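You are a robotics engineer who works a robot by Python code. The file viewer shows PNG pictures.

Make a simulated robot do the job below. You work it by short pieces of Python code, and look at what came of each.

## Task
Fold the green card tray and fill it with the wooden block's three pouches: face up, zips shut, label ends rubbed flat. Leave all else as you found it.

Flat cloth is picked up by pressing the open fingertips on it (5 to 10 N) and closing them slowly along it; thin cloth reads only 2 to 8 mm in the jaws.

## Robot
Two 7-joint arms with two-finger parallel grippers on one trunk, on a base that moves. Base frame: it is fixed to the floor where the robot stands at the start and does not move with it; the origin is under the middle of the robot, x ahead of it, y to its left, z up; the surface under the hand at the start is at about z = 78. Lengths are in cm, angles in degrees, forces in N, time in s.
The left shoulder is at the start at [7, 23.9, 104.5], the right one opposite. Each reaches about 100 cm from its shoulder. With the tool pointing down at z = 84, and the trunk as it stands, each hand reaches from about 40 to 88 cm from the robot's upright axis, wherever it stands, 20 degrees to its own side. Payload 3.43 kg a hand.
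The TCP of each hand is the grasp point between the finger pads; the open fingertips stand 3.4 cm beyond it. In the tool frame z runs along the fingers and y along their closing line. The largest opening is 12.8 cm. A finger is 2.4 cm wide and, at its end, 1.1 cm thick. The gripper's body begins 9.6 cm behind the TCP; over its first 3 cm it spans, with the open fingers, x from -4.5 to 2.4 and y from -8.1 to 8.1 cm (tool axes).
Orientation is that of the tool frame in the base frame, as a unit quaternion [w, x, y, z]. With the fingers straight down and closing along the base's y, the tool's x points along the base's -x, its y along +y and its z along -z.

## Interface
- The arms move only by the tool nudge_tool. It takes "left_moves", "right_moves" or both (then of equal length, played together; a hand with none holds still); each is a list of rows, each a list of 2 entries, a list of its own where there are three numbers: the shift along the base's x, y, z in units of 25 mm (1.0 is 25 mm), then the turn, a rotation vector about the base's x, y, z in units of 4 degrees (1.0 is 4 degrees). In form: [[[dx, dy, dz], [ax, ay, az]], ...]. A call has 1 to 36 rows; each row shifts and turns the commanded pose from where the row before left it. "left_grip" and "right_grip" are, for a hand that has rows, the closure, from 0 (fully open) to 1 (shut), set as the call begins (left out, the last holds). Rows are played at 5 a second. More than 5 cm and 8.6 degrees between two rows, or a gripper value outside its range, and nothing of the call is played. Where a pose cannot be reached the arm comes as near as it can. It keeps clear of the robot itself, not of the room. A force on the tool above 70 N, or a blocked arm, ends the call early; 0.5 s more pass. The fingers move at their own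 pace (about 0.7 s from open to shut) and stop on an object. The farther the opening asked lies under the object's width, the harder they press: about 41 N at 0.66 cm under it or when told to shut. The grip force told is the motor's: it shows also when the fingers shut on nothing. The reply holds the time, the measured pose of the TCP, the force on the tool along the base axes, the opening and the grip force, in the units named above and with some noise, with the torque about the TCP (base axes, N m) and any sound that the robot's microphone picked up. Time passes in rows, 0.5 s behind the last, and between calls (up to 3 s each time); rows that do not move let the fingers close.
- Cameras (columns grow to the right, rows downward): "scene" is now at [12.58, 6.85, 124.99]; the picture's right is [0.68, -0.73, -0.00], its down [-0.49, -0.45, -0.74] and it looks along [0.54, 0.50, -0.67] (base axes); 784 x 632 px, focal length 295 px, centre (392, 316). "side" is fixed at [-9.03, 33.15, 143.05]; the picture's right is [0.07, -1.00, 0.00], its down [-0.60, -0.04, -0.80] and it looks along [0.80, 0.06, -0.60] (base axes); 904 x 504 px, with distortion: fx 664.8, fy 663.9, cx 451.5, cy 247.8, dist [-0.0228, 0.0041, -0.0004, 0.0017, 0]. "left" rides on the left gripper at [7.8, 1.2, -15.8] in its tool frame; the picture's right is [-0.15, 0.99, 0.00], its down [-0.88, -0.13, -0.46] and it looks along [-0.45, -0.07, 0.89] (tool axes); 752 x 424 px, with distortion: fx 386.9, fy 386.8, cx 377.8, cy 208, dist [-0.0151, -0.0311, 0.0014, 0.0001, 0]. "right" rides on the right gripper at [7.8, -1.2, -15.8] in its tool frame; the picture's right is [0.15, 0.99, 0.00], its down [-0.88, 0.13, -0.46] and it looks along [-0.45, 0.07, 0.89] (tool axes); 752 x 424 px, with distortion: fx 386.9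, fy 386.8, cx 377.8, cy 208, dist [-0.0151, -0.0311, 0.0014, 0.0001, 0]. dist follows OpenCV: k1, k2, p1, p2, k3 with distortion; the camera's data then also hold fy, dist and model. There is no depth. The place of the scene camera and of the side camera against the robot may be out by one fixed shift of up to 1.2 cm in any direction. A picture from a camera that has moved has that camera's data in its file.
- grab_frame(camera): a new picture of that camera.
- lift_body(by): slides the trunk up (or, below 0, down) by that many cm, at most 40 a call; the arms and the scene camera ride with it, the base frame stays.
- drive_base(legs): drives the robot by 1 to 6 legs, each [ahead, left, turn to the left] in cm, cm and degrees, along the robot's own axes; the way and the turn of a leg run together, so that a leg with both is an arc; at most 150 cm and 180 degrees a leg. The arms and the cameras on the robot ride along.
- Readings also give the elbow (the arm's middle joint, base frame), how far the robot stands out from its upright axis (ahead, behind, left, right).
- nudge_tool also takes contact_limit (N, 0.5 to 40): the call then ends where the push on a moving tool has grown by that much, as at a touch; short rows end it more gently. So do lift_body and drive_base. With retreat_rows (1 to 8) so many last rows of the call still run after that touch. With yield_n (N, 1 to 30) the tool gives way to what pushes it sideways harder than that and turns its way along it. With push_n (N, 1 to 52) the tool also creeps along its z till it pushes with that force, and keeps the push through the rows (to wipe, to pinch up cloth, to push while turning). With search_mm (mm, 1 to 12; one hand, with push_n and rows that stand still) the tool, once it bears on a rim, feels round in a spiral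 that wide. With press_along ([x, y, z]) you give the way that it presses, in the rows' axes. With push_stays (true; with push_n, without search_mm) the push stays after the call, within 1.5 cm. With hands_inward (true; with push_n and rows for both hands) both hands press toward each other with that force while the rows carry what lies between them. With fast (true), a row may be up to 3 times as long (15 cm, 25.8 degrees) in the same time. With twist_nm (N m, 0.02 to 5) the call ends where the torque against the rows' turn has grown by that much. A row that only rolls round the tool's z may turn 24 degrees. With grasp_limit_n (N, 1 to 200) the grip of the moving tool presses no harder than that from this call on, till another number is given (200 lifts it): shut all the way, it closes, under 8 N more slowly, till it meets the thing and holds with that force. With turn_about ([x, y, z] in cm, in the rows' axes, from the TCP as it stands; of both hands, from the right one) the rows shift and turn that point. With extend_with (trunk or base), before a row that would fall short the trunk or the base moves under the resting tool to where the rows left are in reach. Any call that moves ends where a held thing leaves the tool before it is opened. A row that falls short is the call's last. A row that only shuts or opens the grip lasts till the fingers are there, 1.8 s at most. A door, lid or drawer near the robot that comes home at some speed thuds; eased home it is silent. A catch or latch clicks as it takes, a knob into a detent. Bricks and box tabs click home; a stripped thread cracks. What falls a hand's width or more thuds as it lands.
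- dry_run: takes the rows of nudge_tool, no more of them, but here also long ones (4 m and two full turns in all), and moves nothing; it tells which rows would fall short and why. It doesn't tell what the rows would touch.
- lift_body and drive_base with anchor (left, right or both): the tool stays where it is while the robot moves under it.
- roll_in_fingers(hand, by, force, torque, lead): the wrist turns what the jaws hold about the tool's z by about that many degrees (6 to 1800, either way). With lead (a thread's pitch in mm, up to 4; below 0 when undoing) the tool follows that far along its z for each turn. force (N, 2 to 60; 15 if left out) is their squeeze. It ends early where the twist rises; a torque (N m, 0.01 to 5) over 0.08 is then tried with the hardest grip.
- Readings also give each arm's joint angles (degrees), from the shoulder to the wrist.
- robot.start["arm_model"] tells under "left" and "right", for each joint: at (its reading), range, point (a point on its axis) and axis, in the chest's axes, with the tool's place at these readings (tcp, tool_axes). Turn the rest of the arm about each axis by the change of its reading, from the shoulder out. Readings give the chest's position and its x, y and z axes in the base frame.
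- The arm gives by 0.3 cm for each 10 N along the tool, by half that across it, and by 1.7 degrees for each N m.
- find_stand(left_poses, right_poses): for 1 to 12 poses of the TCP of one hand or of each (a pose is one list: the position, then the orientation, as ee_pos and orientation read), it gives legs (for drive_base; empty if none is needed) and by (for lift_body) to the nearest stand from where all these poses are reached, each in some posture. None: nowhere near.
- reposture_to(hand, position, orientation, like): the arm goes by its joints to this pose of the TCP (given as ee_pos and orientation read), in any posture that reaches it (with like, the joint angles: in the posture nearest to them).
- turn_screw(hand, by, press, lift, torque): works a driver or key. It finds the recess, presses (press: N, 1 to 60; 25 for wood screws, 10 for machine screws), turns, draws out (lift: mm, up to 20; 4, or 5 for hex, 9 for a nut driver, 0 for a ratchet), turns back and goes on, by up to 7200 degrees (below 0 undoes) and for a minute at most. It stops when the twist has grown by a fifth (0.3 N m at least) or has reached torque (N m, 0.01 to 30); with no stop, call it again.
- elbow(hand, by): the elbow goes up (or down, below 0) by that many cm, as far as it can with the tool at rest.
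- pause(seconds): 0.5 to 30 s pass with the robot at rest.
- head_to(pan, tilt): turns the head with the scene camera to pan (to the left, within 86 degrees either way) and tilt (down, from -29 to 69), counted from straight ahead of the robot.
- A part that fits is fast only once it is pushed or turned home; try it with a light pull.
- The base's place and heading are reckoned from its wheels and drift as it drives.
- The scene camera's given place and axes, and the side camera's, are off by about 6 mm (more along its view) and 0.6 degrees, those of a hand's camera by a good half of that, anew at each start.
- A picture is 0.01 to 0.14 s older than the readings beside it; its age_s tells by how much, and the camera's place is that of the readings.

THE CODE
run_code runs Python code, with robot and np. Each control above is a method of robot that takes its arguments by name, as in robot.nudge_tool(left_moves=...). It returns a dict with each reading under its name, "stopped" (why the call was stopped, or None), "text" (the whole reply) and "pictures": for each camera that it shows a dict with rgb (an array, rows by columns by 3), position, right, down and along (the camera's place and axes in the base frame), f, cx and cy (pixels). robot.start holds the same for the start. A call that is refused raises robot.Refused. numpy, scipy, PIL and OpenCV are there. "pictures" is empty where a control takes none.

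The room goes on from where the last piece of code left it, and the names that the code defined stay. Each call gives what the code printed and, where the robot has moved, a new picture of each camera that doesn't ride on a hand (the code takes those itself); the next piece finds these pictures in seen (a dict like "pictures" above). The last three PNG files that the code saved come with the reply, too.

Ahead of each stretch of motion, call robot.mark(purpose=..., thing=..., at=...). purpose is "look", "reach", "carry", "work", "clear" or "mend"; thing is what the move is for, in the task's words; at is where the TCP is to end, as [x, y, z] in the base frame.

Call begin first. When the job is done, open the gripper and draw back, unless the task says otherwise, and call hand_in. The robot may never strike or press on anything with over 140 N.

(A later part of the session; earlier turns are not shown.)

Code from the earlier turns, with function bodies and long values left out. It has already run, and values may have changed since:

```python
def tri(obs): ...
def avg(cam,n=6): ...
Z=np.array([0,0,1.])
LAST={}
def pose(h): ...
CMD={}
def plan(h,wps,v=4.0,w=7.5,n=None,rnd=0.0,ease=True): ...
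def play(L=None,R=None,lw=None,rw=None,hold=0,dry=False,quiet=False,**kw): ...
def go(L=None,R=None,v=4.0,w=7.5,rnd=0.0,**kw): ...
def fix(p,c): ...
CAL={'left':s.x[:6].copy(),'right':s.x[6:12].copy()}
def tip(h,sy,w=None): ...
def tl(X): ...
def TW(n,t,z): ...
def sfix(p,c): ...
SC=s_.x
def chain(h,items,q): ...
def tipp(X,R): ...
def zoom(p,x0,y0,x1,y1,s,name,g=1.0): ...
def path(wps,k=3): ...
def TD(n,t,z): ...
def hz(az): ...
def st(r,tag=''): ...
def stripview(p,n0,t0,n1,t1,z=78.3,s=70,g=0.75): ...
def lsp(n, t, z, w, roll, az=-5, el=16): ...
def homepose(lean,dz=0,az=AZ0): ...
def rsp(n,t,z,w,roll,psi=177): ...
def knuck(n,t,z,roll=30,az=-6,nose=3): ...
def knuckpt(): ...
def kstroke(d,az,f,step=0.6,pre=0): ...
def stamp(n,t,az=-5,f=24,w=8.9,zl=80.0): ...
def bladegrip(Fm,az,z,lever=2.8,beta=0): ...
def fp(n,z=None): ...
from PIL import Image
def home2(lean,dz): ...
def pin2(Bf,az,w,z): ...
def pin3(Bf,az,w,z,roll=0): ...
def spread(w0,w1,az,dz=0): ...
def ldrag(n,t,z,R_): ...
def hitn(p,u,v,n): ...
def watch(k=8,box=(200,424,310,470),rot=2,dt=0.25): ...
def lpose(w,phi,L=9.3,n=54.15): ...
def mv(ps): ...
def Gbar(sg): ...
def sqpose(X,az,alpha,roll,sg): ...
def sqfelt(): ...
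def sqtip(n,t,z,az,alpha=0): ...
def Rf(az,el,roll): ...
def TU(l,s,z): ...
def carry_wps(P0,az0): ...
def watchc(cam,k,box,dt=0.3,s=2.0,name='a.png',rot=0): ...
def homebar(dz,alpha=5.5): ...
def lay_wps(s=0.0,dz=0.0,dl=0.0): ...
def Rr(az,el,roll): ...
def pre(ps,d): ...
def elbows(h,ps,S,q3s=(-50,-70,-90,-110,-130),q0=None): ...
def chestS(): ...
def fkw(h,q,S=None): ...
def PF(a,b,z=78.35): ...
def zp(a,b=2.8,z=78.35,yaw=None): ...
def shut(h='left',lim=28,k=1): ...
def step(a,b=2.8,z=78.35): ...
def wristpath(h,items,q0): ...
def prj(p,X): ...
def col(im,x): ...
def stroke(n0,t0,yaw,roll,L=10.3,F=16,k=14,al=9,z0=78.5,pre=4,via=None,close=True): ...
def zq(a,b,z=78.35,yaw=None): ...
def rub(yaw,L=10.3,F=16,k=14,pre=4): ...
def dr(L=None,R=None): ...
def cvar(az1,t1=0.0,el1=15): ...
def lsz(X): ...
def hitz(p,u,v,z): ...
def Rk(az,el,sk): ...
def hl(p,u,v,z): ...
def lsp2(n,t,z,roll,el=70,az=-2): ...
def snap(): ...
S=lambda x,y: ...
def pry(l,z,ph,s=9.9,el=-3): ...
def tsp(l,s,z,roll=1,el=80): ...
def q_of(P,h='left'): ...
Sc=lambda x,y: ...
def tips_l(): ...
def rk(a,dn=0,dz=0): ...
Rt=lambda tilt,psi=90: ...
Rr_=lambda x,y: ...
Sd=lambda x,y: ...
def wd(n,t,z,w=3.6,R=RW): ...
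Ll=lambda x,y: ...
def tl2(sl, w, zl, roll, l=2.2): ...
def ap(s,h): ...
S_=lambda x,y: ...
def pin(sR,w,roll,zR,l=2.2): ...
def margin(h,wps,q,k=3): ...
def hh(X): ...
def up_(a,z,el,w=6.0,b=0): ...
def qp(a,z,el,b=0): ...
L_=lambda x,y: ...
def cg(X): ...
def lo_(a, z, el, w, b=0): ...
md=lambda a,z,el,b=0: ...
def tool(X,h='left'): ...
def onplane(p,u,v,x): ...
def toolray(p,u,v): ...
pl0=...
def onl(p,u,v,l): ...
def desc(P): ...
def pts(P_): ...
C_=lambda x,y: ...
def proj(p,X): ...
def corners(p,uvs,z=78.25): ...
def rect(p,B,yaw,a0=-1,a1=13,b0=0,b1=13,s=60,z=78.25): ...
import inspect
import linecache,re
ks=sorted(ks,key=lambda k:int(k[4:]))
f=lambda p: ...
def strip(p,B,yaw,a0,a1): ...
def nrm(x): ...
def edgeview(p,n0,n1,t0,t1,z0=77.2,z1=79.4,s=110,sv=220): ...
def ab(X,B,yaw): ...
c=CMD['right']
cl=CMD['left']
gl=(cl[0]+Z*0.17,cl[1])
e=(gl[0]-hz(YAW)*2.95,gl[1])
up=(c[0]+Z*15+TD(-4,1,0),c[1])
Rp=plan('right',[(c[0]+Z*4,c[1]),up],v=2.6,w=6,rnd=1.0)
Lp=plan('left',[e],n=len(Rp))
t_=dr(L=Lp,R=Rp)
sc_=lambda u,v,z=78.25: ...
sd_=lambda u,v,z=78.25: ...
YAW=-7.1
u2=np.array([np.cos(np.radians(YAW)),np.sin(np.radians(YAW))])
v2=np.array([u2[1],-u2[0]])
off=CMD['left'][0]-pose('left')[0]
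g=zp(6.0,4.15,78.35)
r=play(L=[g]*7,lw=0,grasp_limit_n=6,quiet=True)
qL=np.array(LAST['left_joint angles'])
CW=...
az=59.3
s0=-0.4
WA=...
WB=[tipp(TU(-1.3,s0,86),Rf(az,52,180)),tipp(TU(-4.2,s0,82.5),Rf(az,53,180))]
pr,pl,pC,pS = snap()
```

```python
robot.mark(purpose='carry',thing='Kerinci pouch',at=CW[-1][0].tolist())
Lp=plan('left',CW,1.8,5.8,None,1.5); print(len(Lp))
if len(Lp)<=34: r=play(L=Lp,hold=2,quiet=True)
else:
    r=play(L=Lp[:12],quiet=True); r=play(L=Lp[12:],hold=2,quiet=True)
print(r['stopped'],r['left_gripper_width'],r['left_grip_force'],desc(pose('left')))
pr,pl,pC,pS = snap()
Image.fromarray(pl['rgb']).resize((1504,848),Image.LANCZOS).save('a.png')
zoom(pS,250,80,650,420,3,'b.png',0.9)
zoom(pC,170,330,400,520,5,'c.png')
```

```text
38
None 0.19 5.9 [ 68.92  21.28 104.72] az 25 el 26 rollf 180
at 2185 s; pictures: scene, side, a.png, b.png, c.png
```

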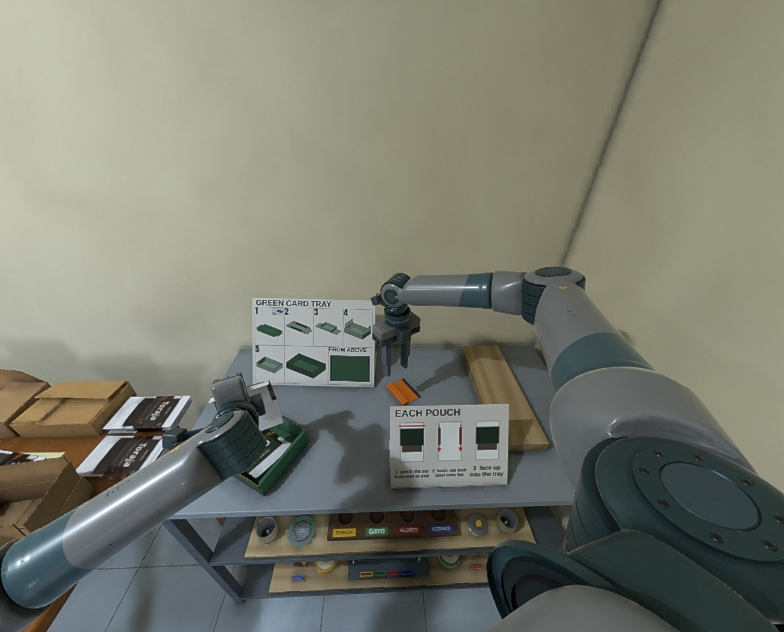

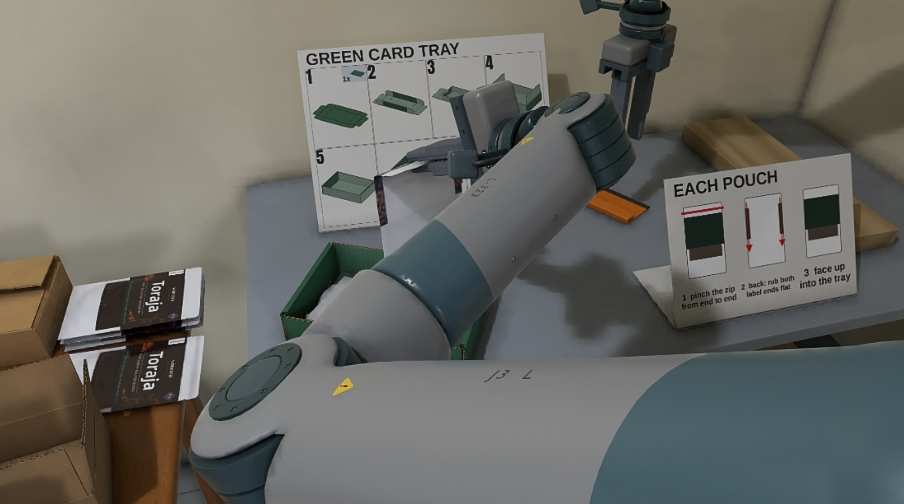

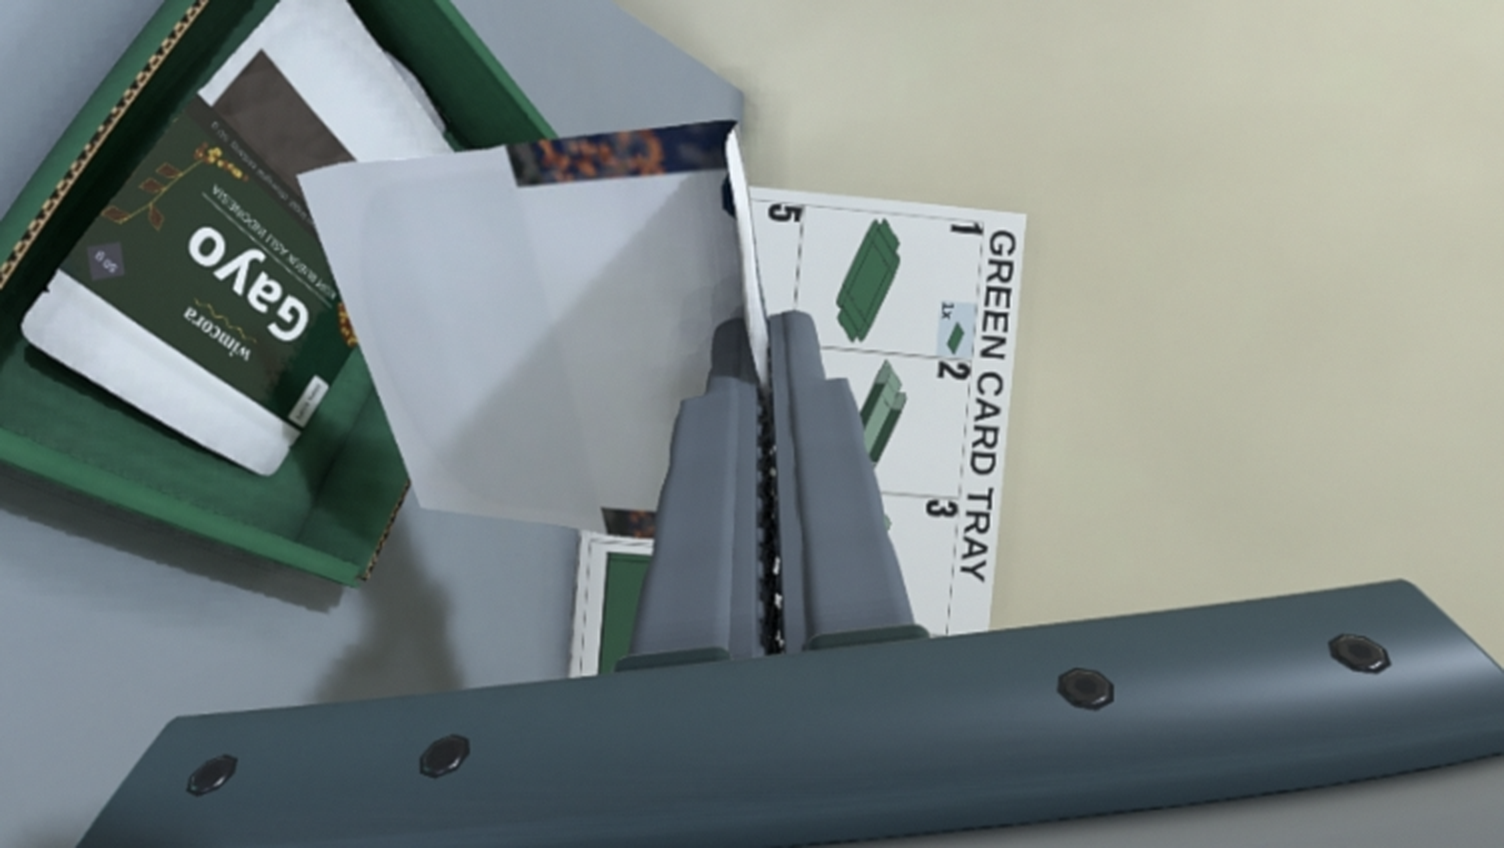

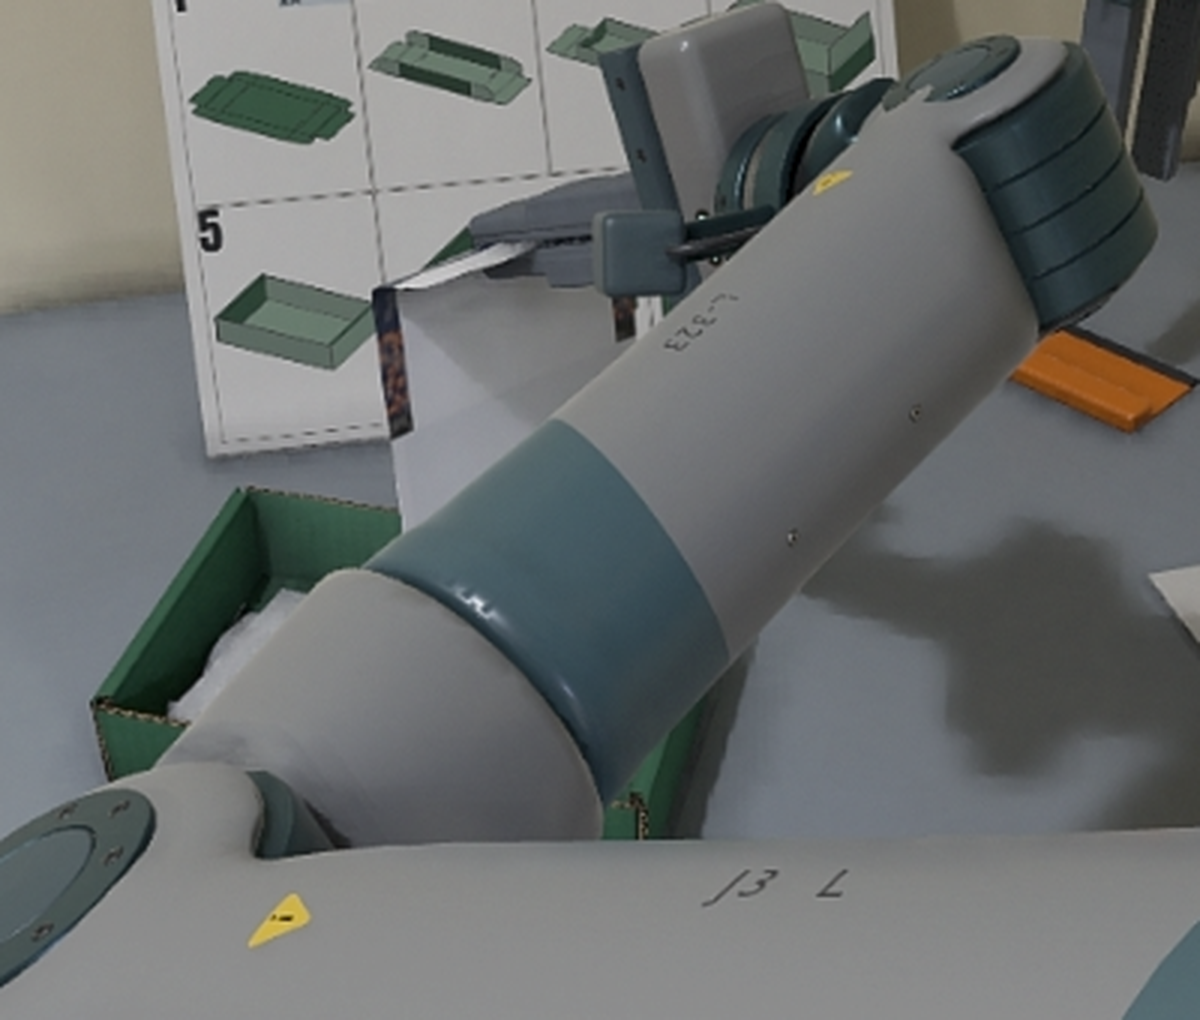

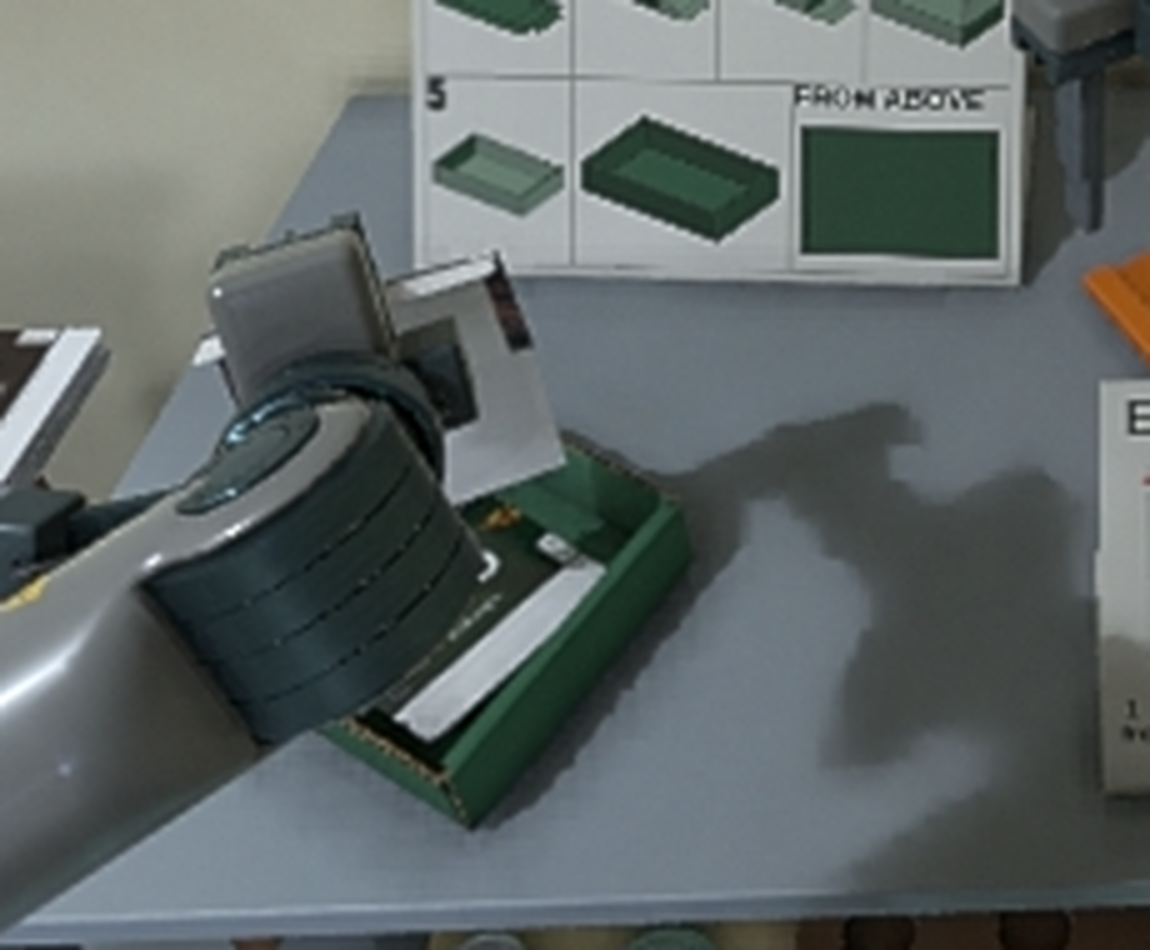

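```python
pl=fix(avg('left',4),CAL['left']); pC=sfix(avg('scene',4),SC); pS=avg('side',4)
C_=lambda x,y:(pC,170+x/5,330+y/5); S_=lambda x,y:(pS,250+x/3,80+y/3)
for nm,o in [('foot R',[(pl,421/2,506/2),C_(566,461)]),('label R',[(pl,607/2,533/2),C_(533,347)]),('label L',[(pl,506/2,146/2),S_(391,439)]),('bend L',[(pl,734/2,121/2),S_(373,289)])]:
    X_,e=tri(o); print(nm,tool(X_),lsz(X_).round(1),e)
def hang(p,pts):
    for nm,uv in pts:
        o,d=toolray(p,*uv); Lr=15.1 if 'foot' in nm else 6.8
        kk=np.linspace(10,40,3000); Pk=o+kk[:,None]*d; i=np.argmin(np.abs(np.hypot(Pk[:,1],Pk[:,2]-0.1)-Lr)+(Pk[:,2]<0)*10); print(nm,Pk[i].round(1))
hang(pl,[('foot L',(149,87.5)),('foot R',(210.5,253)),('label L',(253,73)),('label R',(303.5,266.5))])
print('Gayo then'); hang(pl,[('foot L',(170+105/4,20+127/4)),('foot R',(170+300/4,20+772/4)),('label L',(170+508/4,20+129/4)),('label R',(170+637/4,20+872/4))])
for nm,uv,z in [('Gayo zip L',(18,335),79.0),('Gayo zip R',(274,481),79.0),('rim near R',(360,583),83.6),('rim near',(5,470),83.6)]:
    print(nm,hl(pl,uv[0]/2,uv[1]/2,z).round(1))
Image.fromarray(np.vstack([pl0['rgb'],pl['rgb']])).resize((1128,1272),Image.LANCZOS).save('a.png')
```

```text
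foot R [ -6.39 -14.1    6.07] [-9.4 -4.8 89.4] [0.14, 0.14]
label R [-6.45 -6.28  2.71] [-9.  -5.1 97.9] [0.15, 0.15]
label L [ 5.8  -6.73  4.76] [-0.5  3.8 96.6] [0.19, 0.19]
bend L [ 5.92 -0.16  1.53] [ -0.4   3.9 103.9] [0.35, 0.35]
foot L [  5.9 -13.8   6.3]
foot R [ -6.4 -13.9   6. ]
label L [ 6.  -6.   3.2]
label R [-6.5 -6.2  2.9]
Gayo then
foot L [  7.4 -11.6   9.8]
foot R [ -5.  -11.9   9.5]
label L [ 6.5 -3.9  5.6]
label R [-5.9 -4.5  5.2]
Gayo zip L [-8.4  5.7 79. ]
Gayo zip R [-9.4 -5.6 79. ]
rim near R [-12.4  -8.5  83.6]
rim near [-12.8   5.4  83.6]
at 2185 s; pictures: a.png
```

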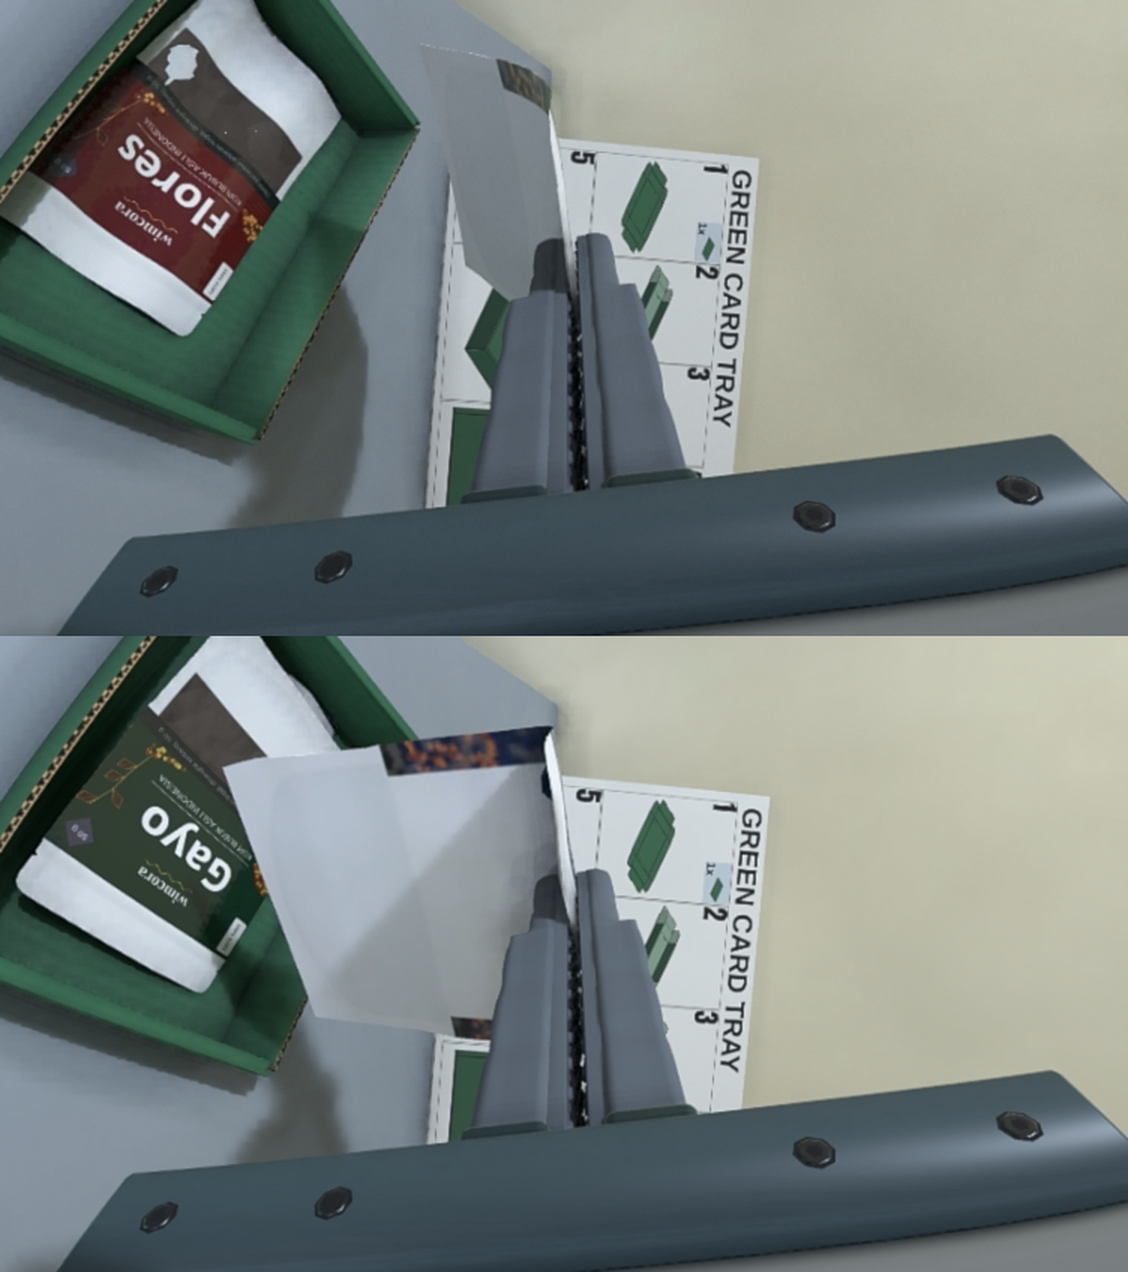

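```python
for nm,uv in [('far L outer',(92,702)),('far R outer',(238,488)),('far R inner',(252,490)),('far L inner',(108,703))]:
    X_=hitz(pS,250+uv[0]/3,80+uv[1]/3,83.6)-[.3,.55,0]; print(nm,lsz(TW(*X_)))
az=61.0; s0=-0.1
WA=[tipp(TU(4,s0,103.5),Rf(45,32,180)),tipp(TU(14.4,s0,101.3),Rf(az,31,180)),tipp(TU(14.4,s0,96.2),Rf(az,32,180)),tipp(TU(8.6,s0,93.2),Rf(az,37,180)),tipp(TU(3,s0,89.8),Rf(az,46,180))]
WB=[tipp(TU(-1.3,s0,86.2),Rf(az,52,180)),tipp(TU(-4.4,s0,82.4),Rf(az,53,180))]
qL=np.array(LAST['left_joint angles'])
print(dr(L=WA+WB)); chain('left',path([CMD['left']]+WA+WB,1),qL); print(tl(CMD['left'][0])-tl(pose('left')[0]))
```

```text
far L outer [11.63  9.12 83.6 ]
far R outer [11.7  -7.08 83.6 ]
far R inner [10.96 -7.11 83.6 ]
far L inner [10.92  9.   83.6 ]
every row is in reach
0.1      [ 61.   4. -75.  86.   2. -91. -10.] e 0.00 mg 23 elbow [ 30.  33. 114.] wrist [ 57.  13. 118.]
1.1      [ 69.  -5. -81.  53.   7. -82.   0.] e 0.00 mg 17 elbow [ 35.  28. 119.] wrist [ 67.  18. 115.]
2.1      [ 67.  -7. -87.  47.  10. -77.   5.] e 0.01 mg 15 elbow [ 35.  27. 118.] wrist [ 67.  18. 111.]
3.1      [ 66.  -6. -88.  55.  14. -83.   8.] e 0.00 mg 16 elbow [ 34.  27. 117.] wrist [ 65.  14. 109.]
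4.1      [ 64.  -6. -88.  60.  22. -86.   8.] e 0.00 mg 16 elbow [ 34.  27. 116.] wrist [ 64.  12. 109.]
5.1      [ 62.  -6. -89.  61.  26. -86.  10.] e 0.00 mg 16 elbow [ 34.  26. 114.] wrist [ 63.  10. 107.]
6.1      [ 59.  -8. -90.  60.  24. -85.  12.] e 0.01 mg 14 elbow [ 33.  24. 112.] wrist [ 61.   8. 104.]
[-0.14 -0.03  0.26]
at 2185 s; pictures: scene, side
```

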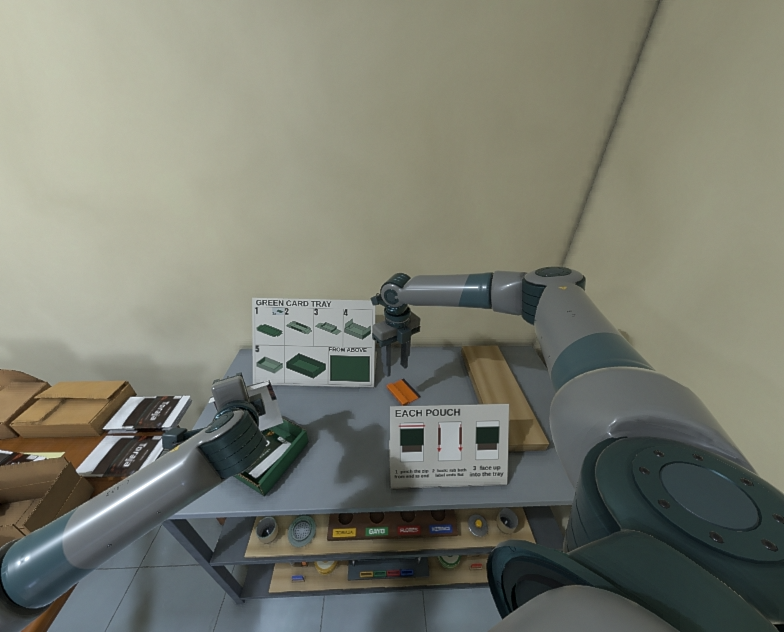

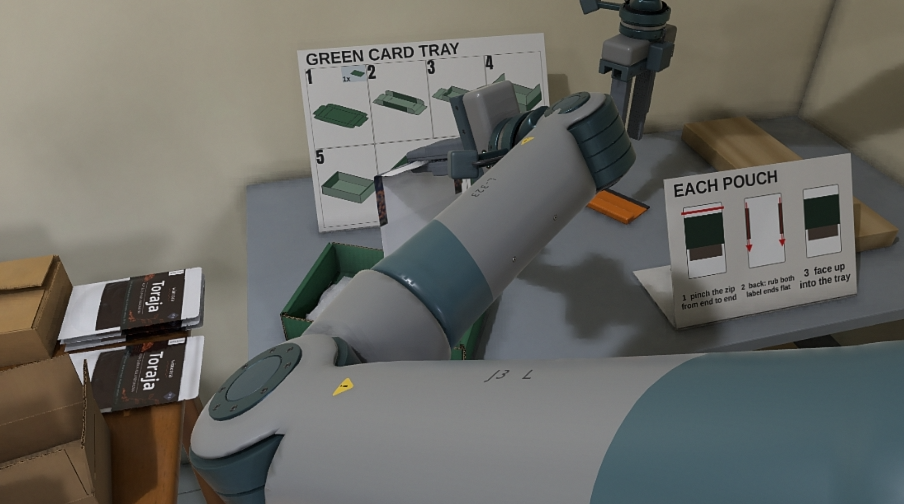

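```python
for nm,uv in [('near R',(493,267)),('near L',(467.5,347)),('far L',(280.5,315)),('far R',(330,242))]:
    X_=hitz(pS,uv[0],uv[1],83.6)-[.3,.55,0]; print('side',nm,lsz(TW(*X_)))
for nm,uv in [('left wall',(8,270)),('left wall',(195,8)),('right wall',(366,577)),('right wall',(407,487)),('near outer',(352,584)),('near outer',(3,458)),('far outer',(555,135)),('far outer',(440,0))]:
    print('left cam',nm,hl(pl,uv[0]/2,uv[1]/2,83.6).round(2))
for nm,uv in [('near L',(447,772)),('near R',(682,498)),('right wall',(570,437))]:
    X_=hitz(pC,170+uv[0]/5,330+uv[1]/5,83.6)+[.5,.35,0]; print('scene',nm,lsz(TW(*X_)))
zoom(pl,0,0,300,320,4,'a.png',0.7)
```

```text
side near R [-13.21  -7.71  83.6 ]
side near L [-13.48   8.58  83.6 ]
side far L [11.56  9.3  83.6 ]
side far R [11.67 -7.26 83.6 ]
left cam left wall [-7.5  8.2 83.6]
left cam left wall [ 3.46  8.18 83.6 ]
left cam right wall [-12.13  -8.69  83.6 ]
left cam right wall [-7.82 -8.71 83.6 ]
left cam near outer [-12.6   -8.16  83.6 ]
left cam near outer [-12.55   5.63  83.6 ]
left cam far outer [12.67 -7.86 83.6 ]
left cam far outer [12.36  1.06 83.6 ]
scene near L [-12.23   8.22  83.6 ]
scene near R [-12.49  -8.75  83.6 ]
scene right wall [-3.88 -9.11 83.6 ]
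at 2185 s; pictures: a.png
```

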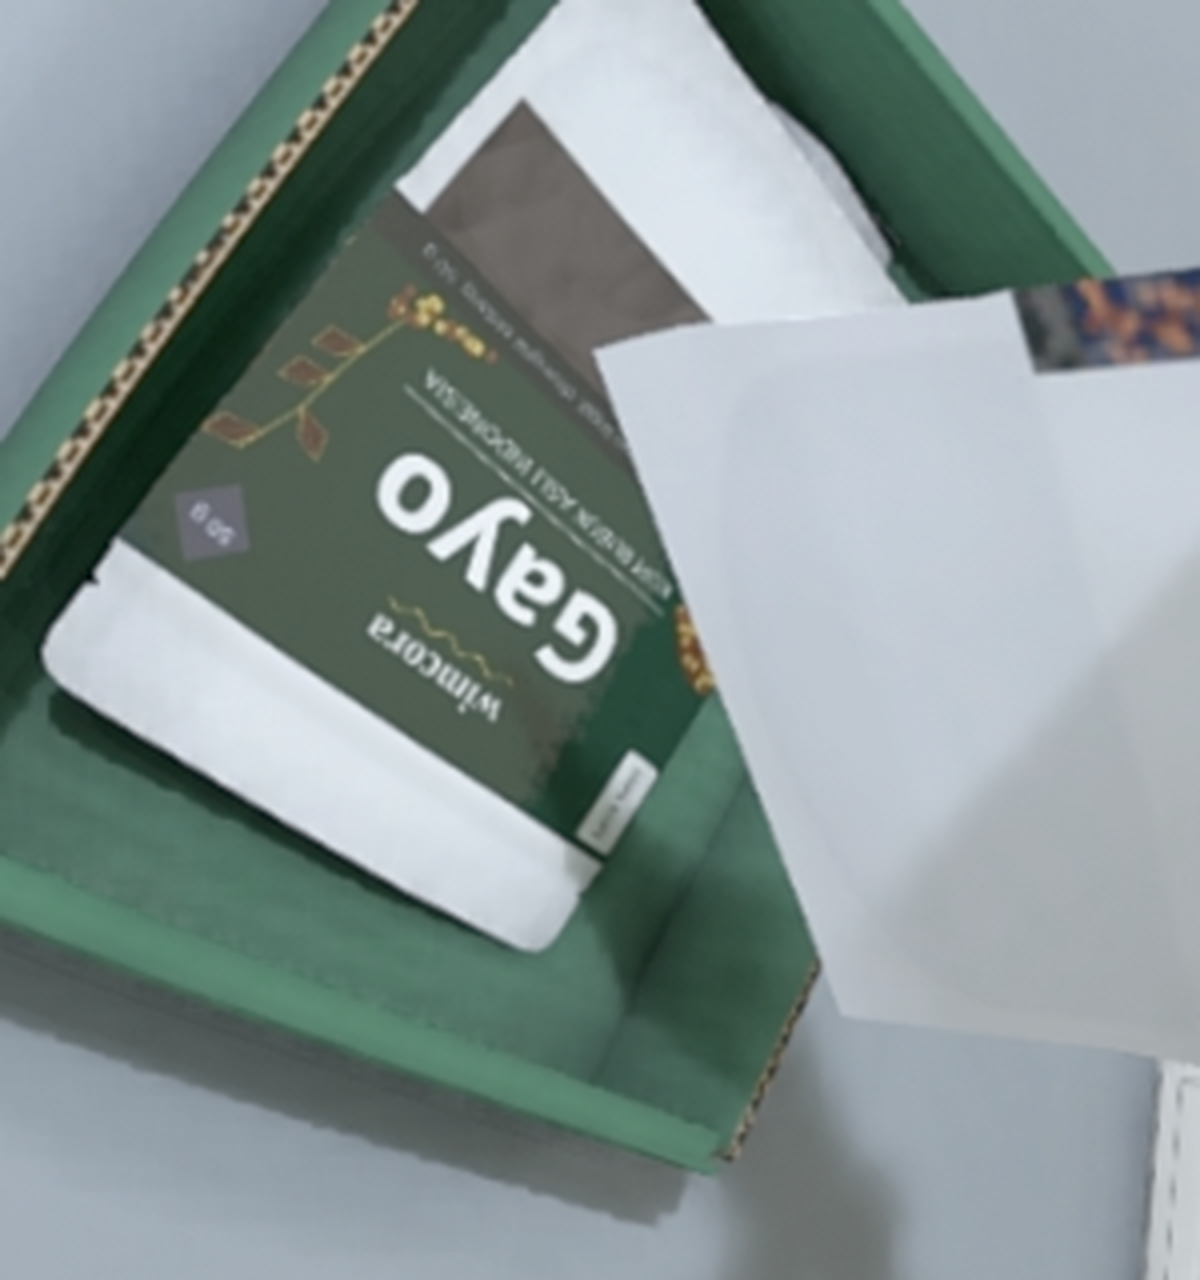

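```python
az=61.2; s0=0.0
WA=[tipp(TU(4,s0,103.7),Rf(45,32,180)),tipp(TU(14.8,s0,101.6),Rf(az,31,180)),tipp(TU(14.8,s0,96.2),Rf(az,32,180)),tipp(TU(8.8,s0,93.3),Rf(az,37,180)),tipp(TU(3.4,s0,90.2),Rf(az,46,180))]
WB=[tipp(TU(-1.1,s0,86.4),Rf(az,52,180)),tipp(TU(-4.3,s0,82.6),Rf(az,53,180))]
t_=dr(L=WA+WB); print(t_)
if 'short' not in t_:
    robot.mark(purpose='carry',thing='Kerinci pouch',at=WB[-1][0].tolist())
    r=go(L=WA,v=1.6,w=5,rnd=1.5,quiet=True); print(r['stopped'],r['left_gripper_width'],lsz(tip('left',0)))
    pr,pl,pC,pS = snap()
    Image.fromarray((255*(pl['rgb']/255.)**0.8).astype(np.uint8)).resize((1504,848),Image.LANCZOS).save('a.png')
    zoom(pS,230,170,530,400,4,'b.png',0.8)
    zoom(pC,170,360,340,510,6,'c.png',0.8)
```

```text
every row is in reach
None 0.19 [ 3.43  0.15 90.02]
at 2191 s; pictures: scene, side, a.png, b.png, c.png
```

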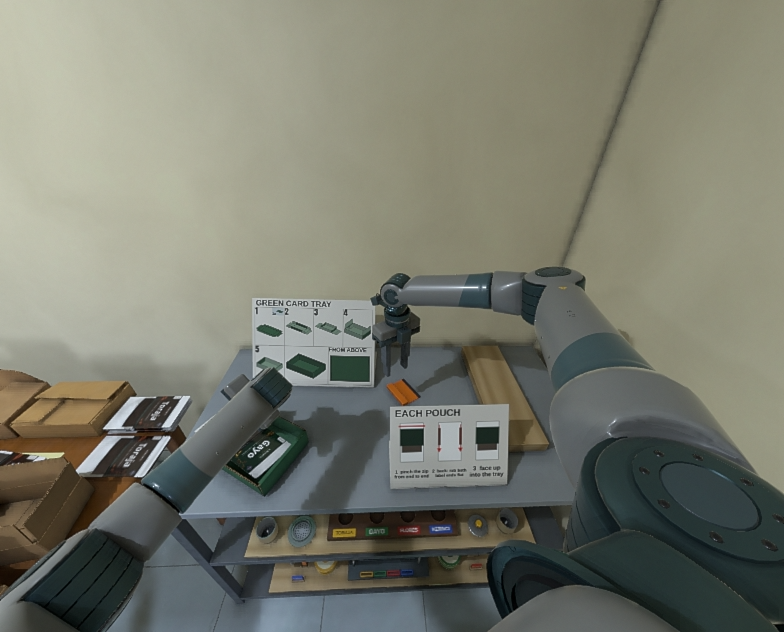

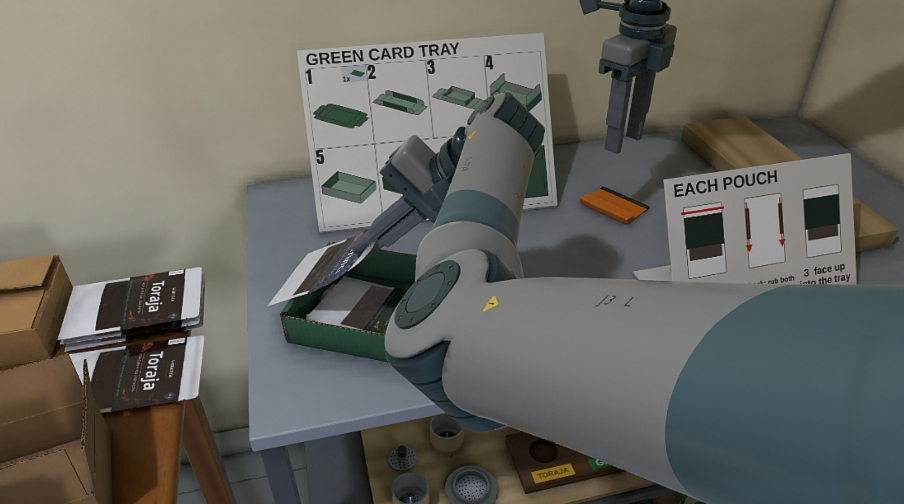

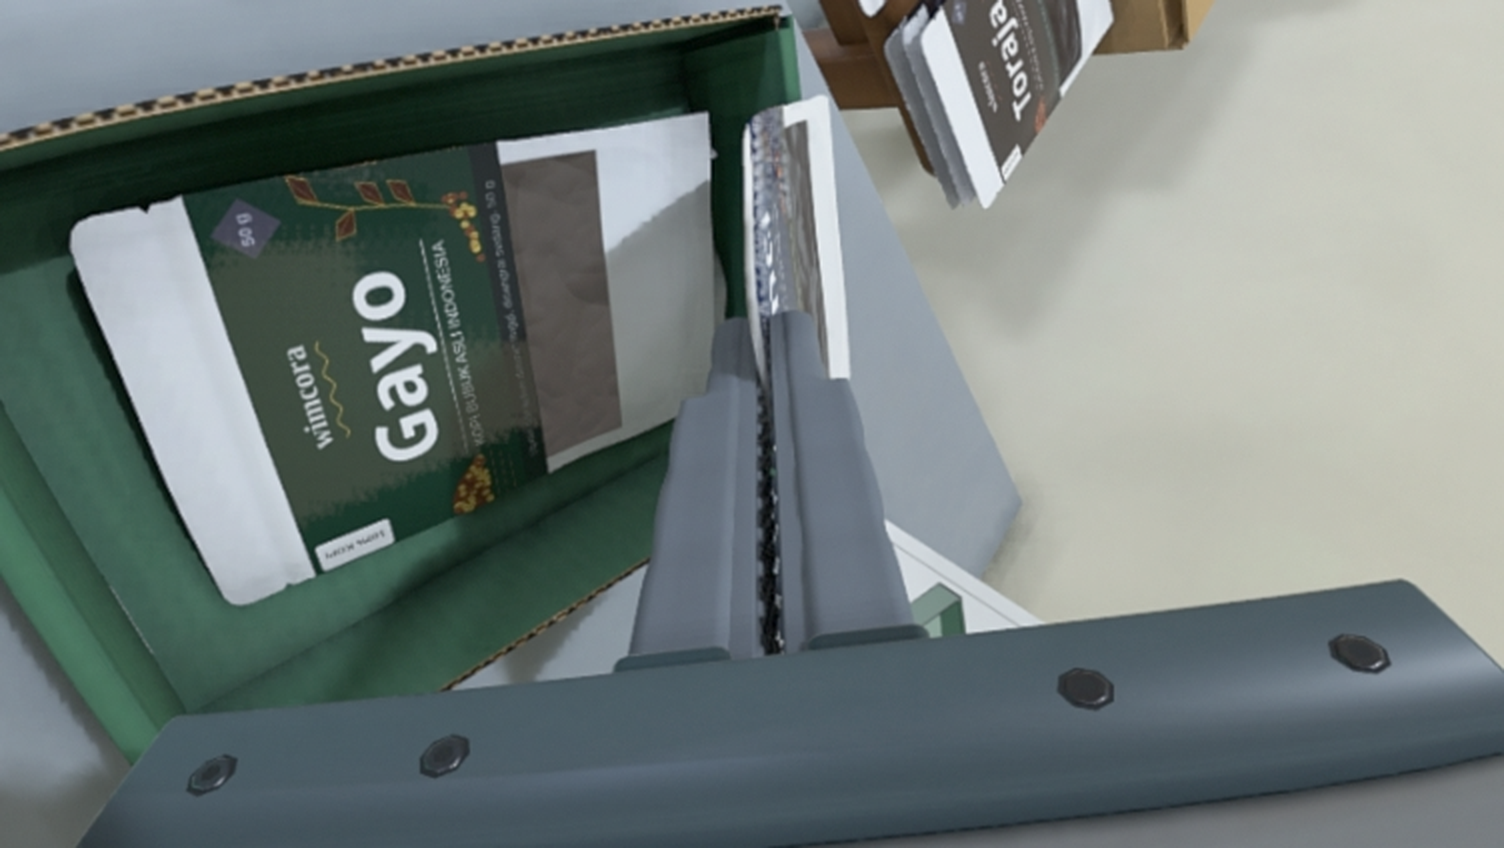

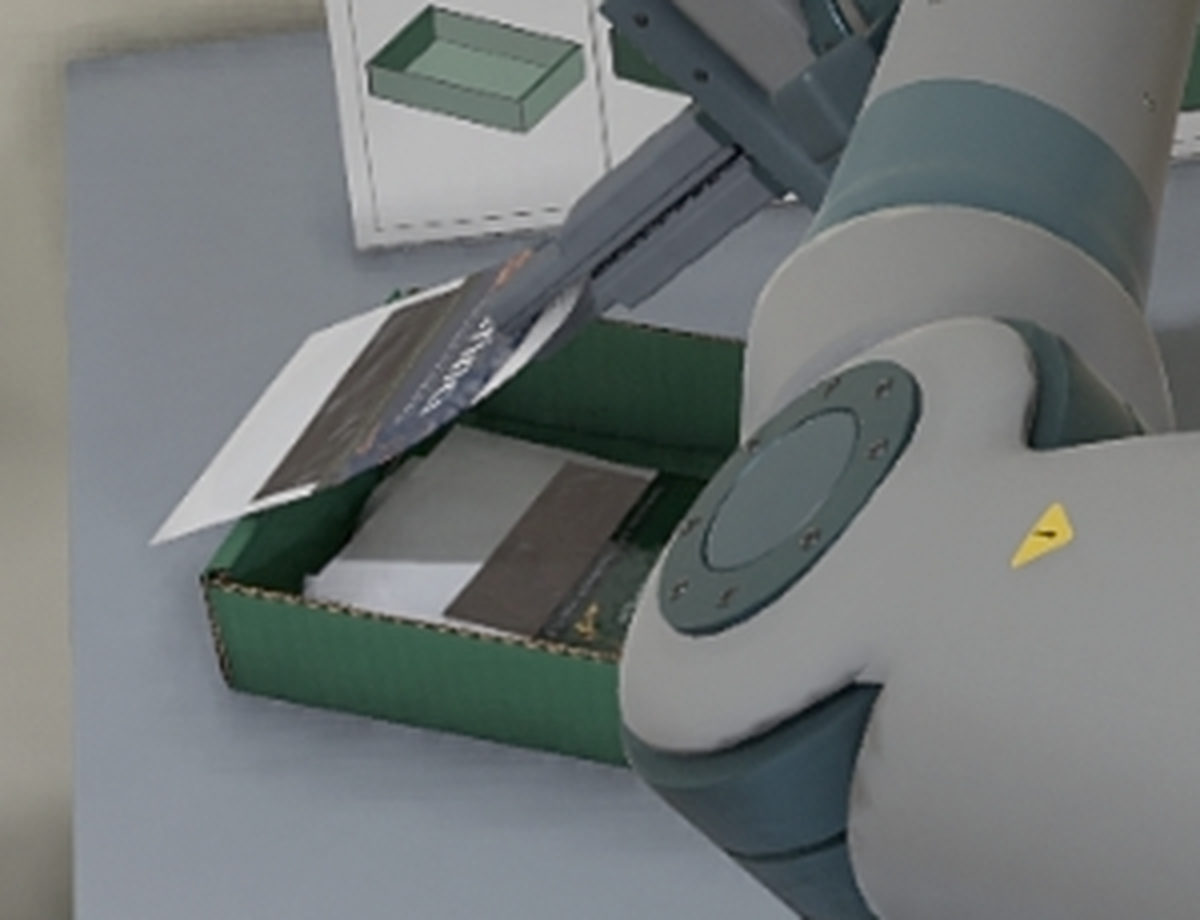

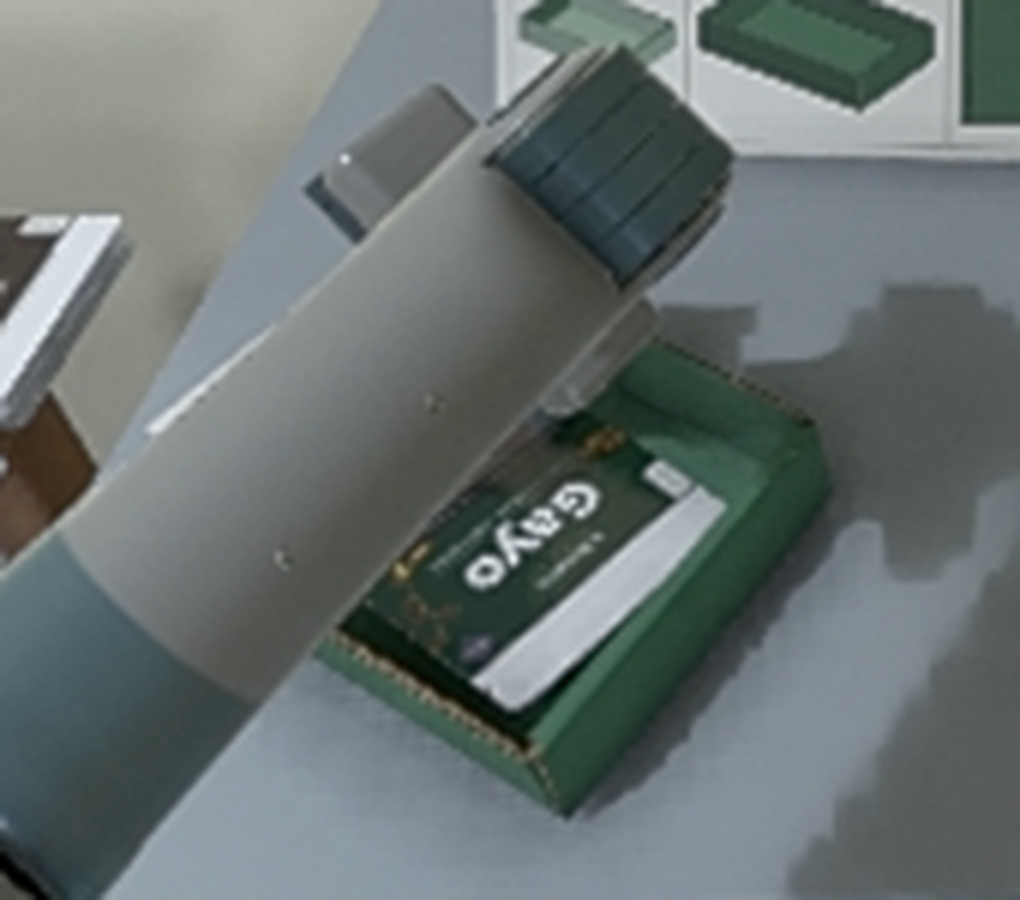

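```python
X_,e=tri([(pl,826/2,97/2),(pS,230+150/4,170+544/4)]); print('foot L',lsz(X_).round(1),e)
sL=lsz(X_)[1]
if 4.5<sL<7.4:
    r=go(L=WB,v=1.2,w=5,rnd=1.0,hold=2,quiet=True); print(r['stopped'],r['left_gripper_width'],r['left_contact_force'],lsz(tip('left',0)))
    pr,pl,pC,pS = snap()
    Image.fromarray((255*(pl['rgb']/255.)**0.8).astype(np.uint8)).resize((1504,848),Image.LANCZOS).save('a.png')
    zoom(pS,230,170,530,400,4,'b.png',0.8)
    zoom(pC,170,360,340,510,6,'c.png',0.8)
```

```text
foot L [17.3  4.7 80.2] [0.28, 0.28]
None 0.19 [0.2, 0.3, 0.1] [-4.24 -0.   82.41]
at 2195 s; pictures: scene, side, a.png, b.png, c.png
```

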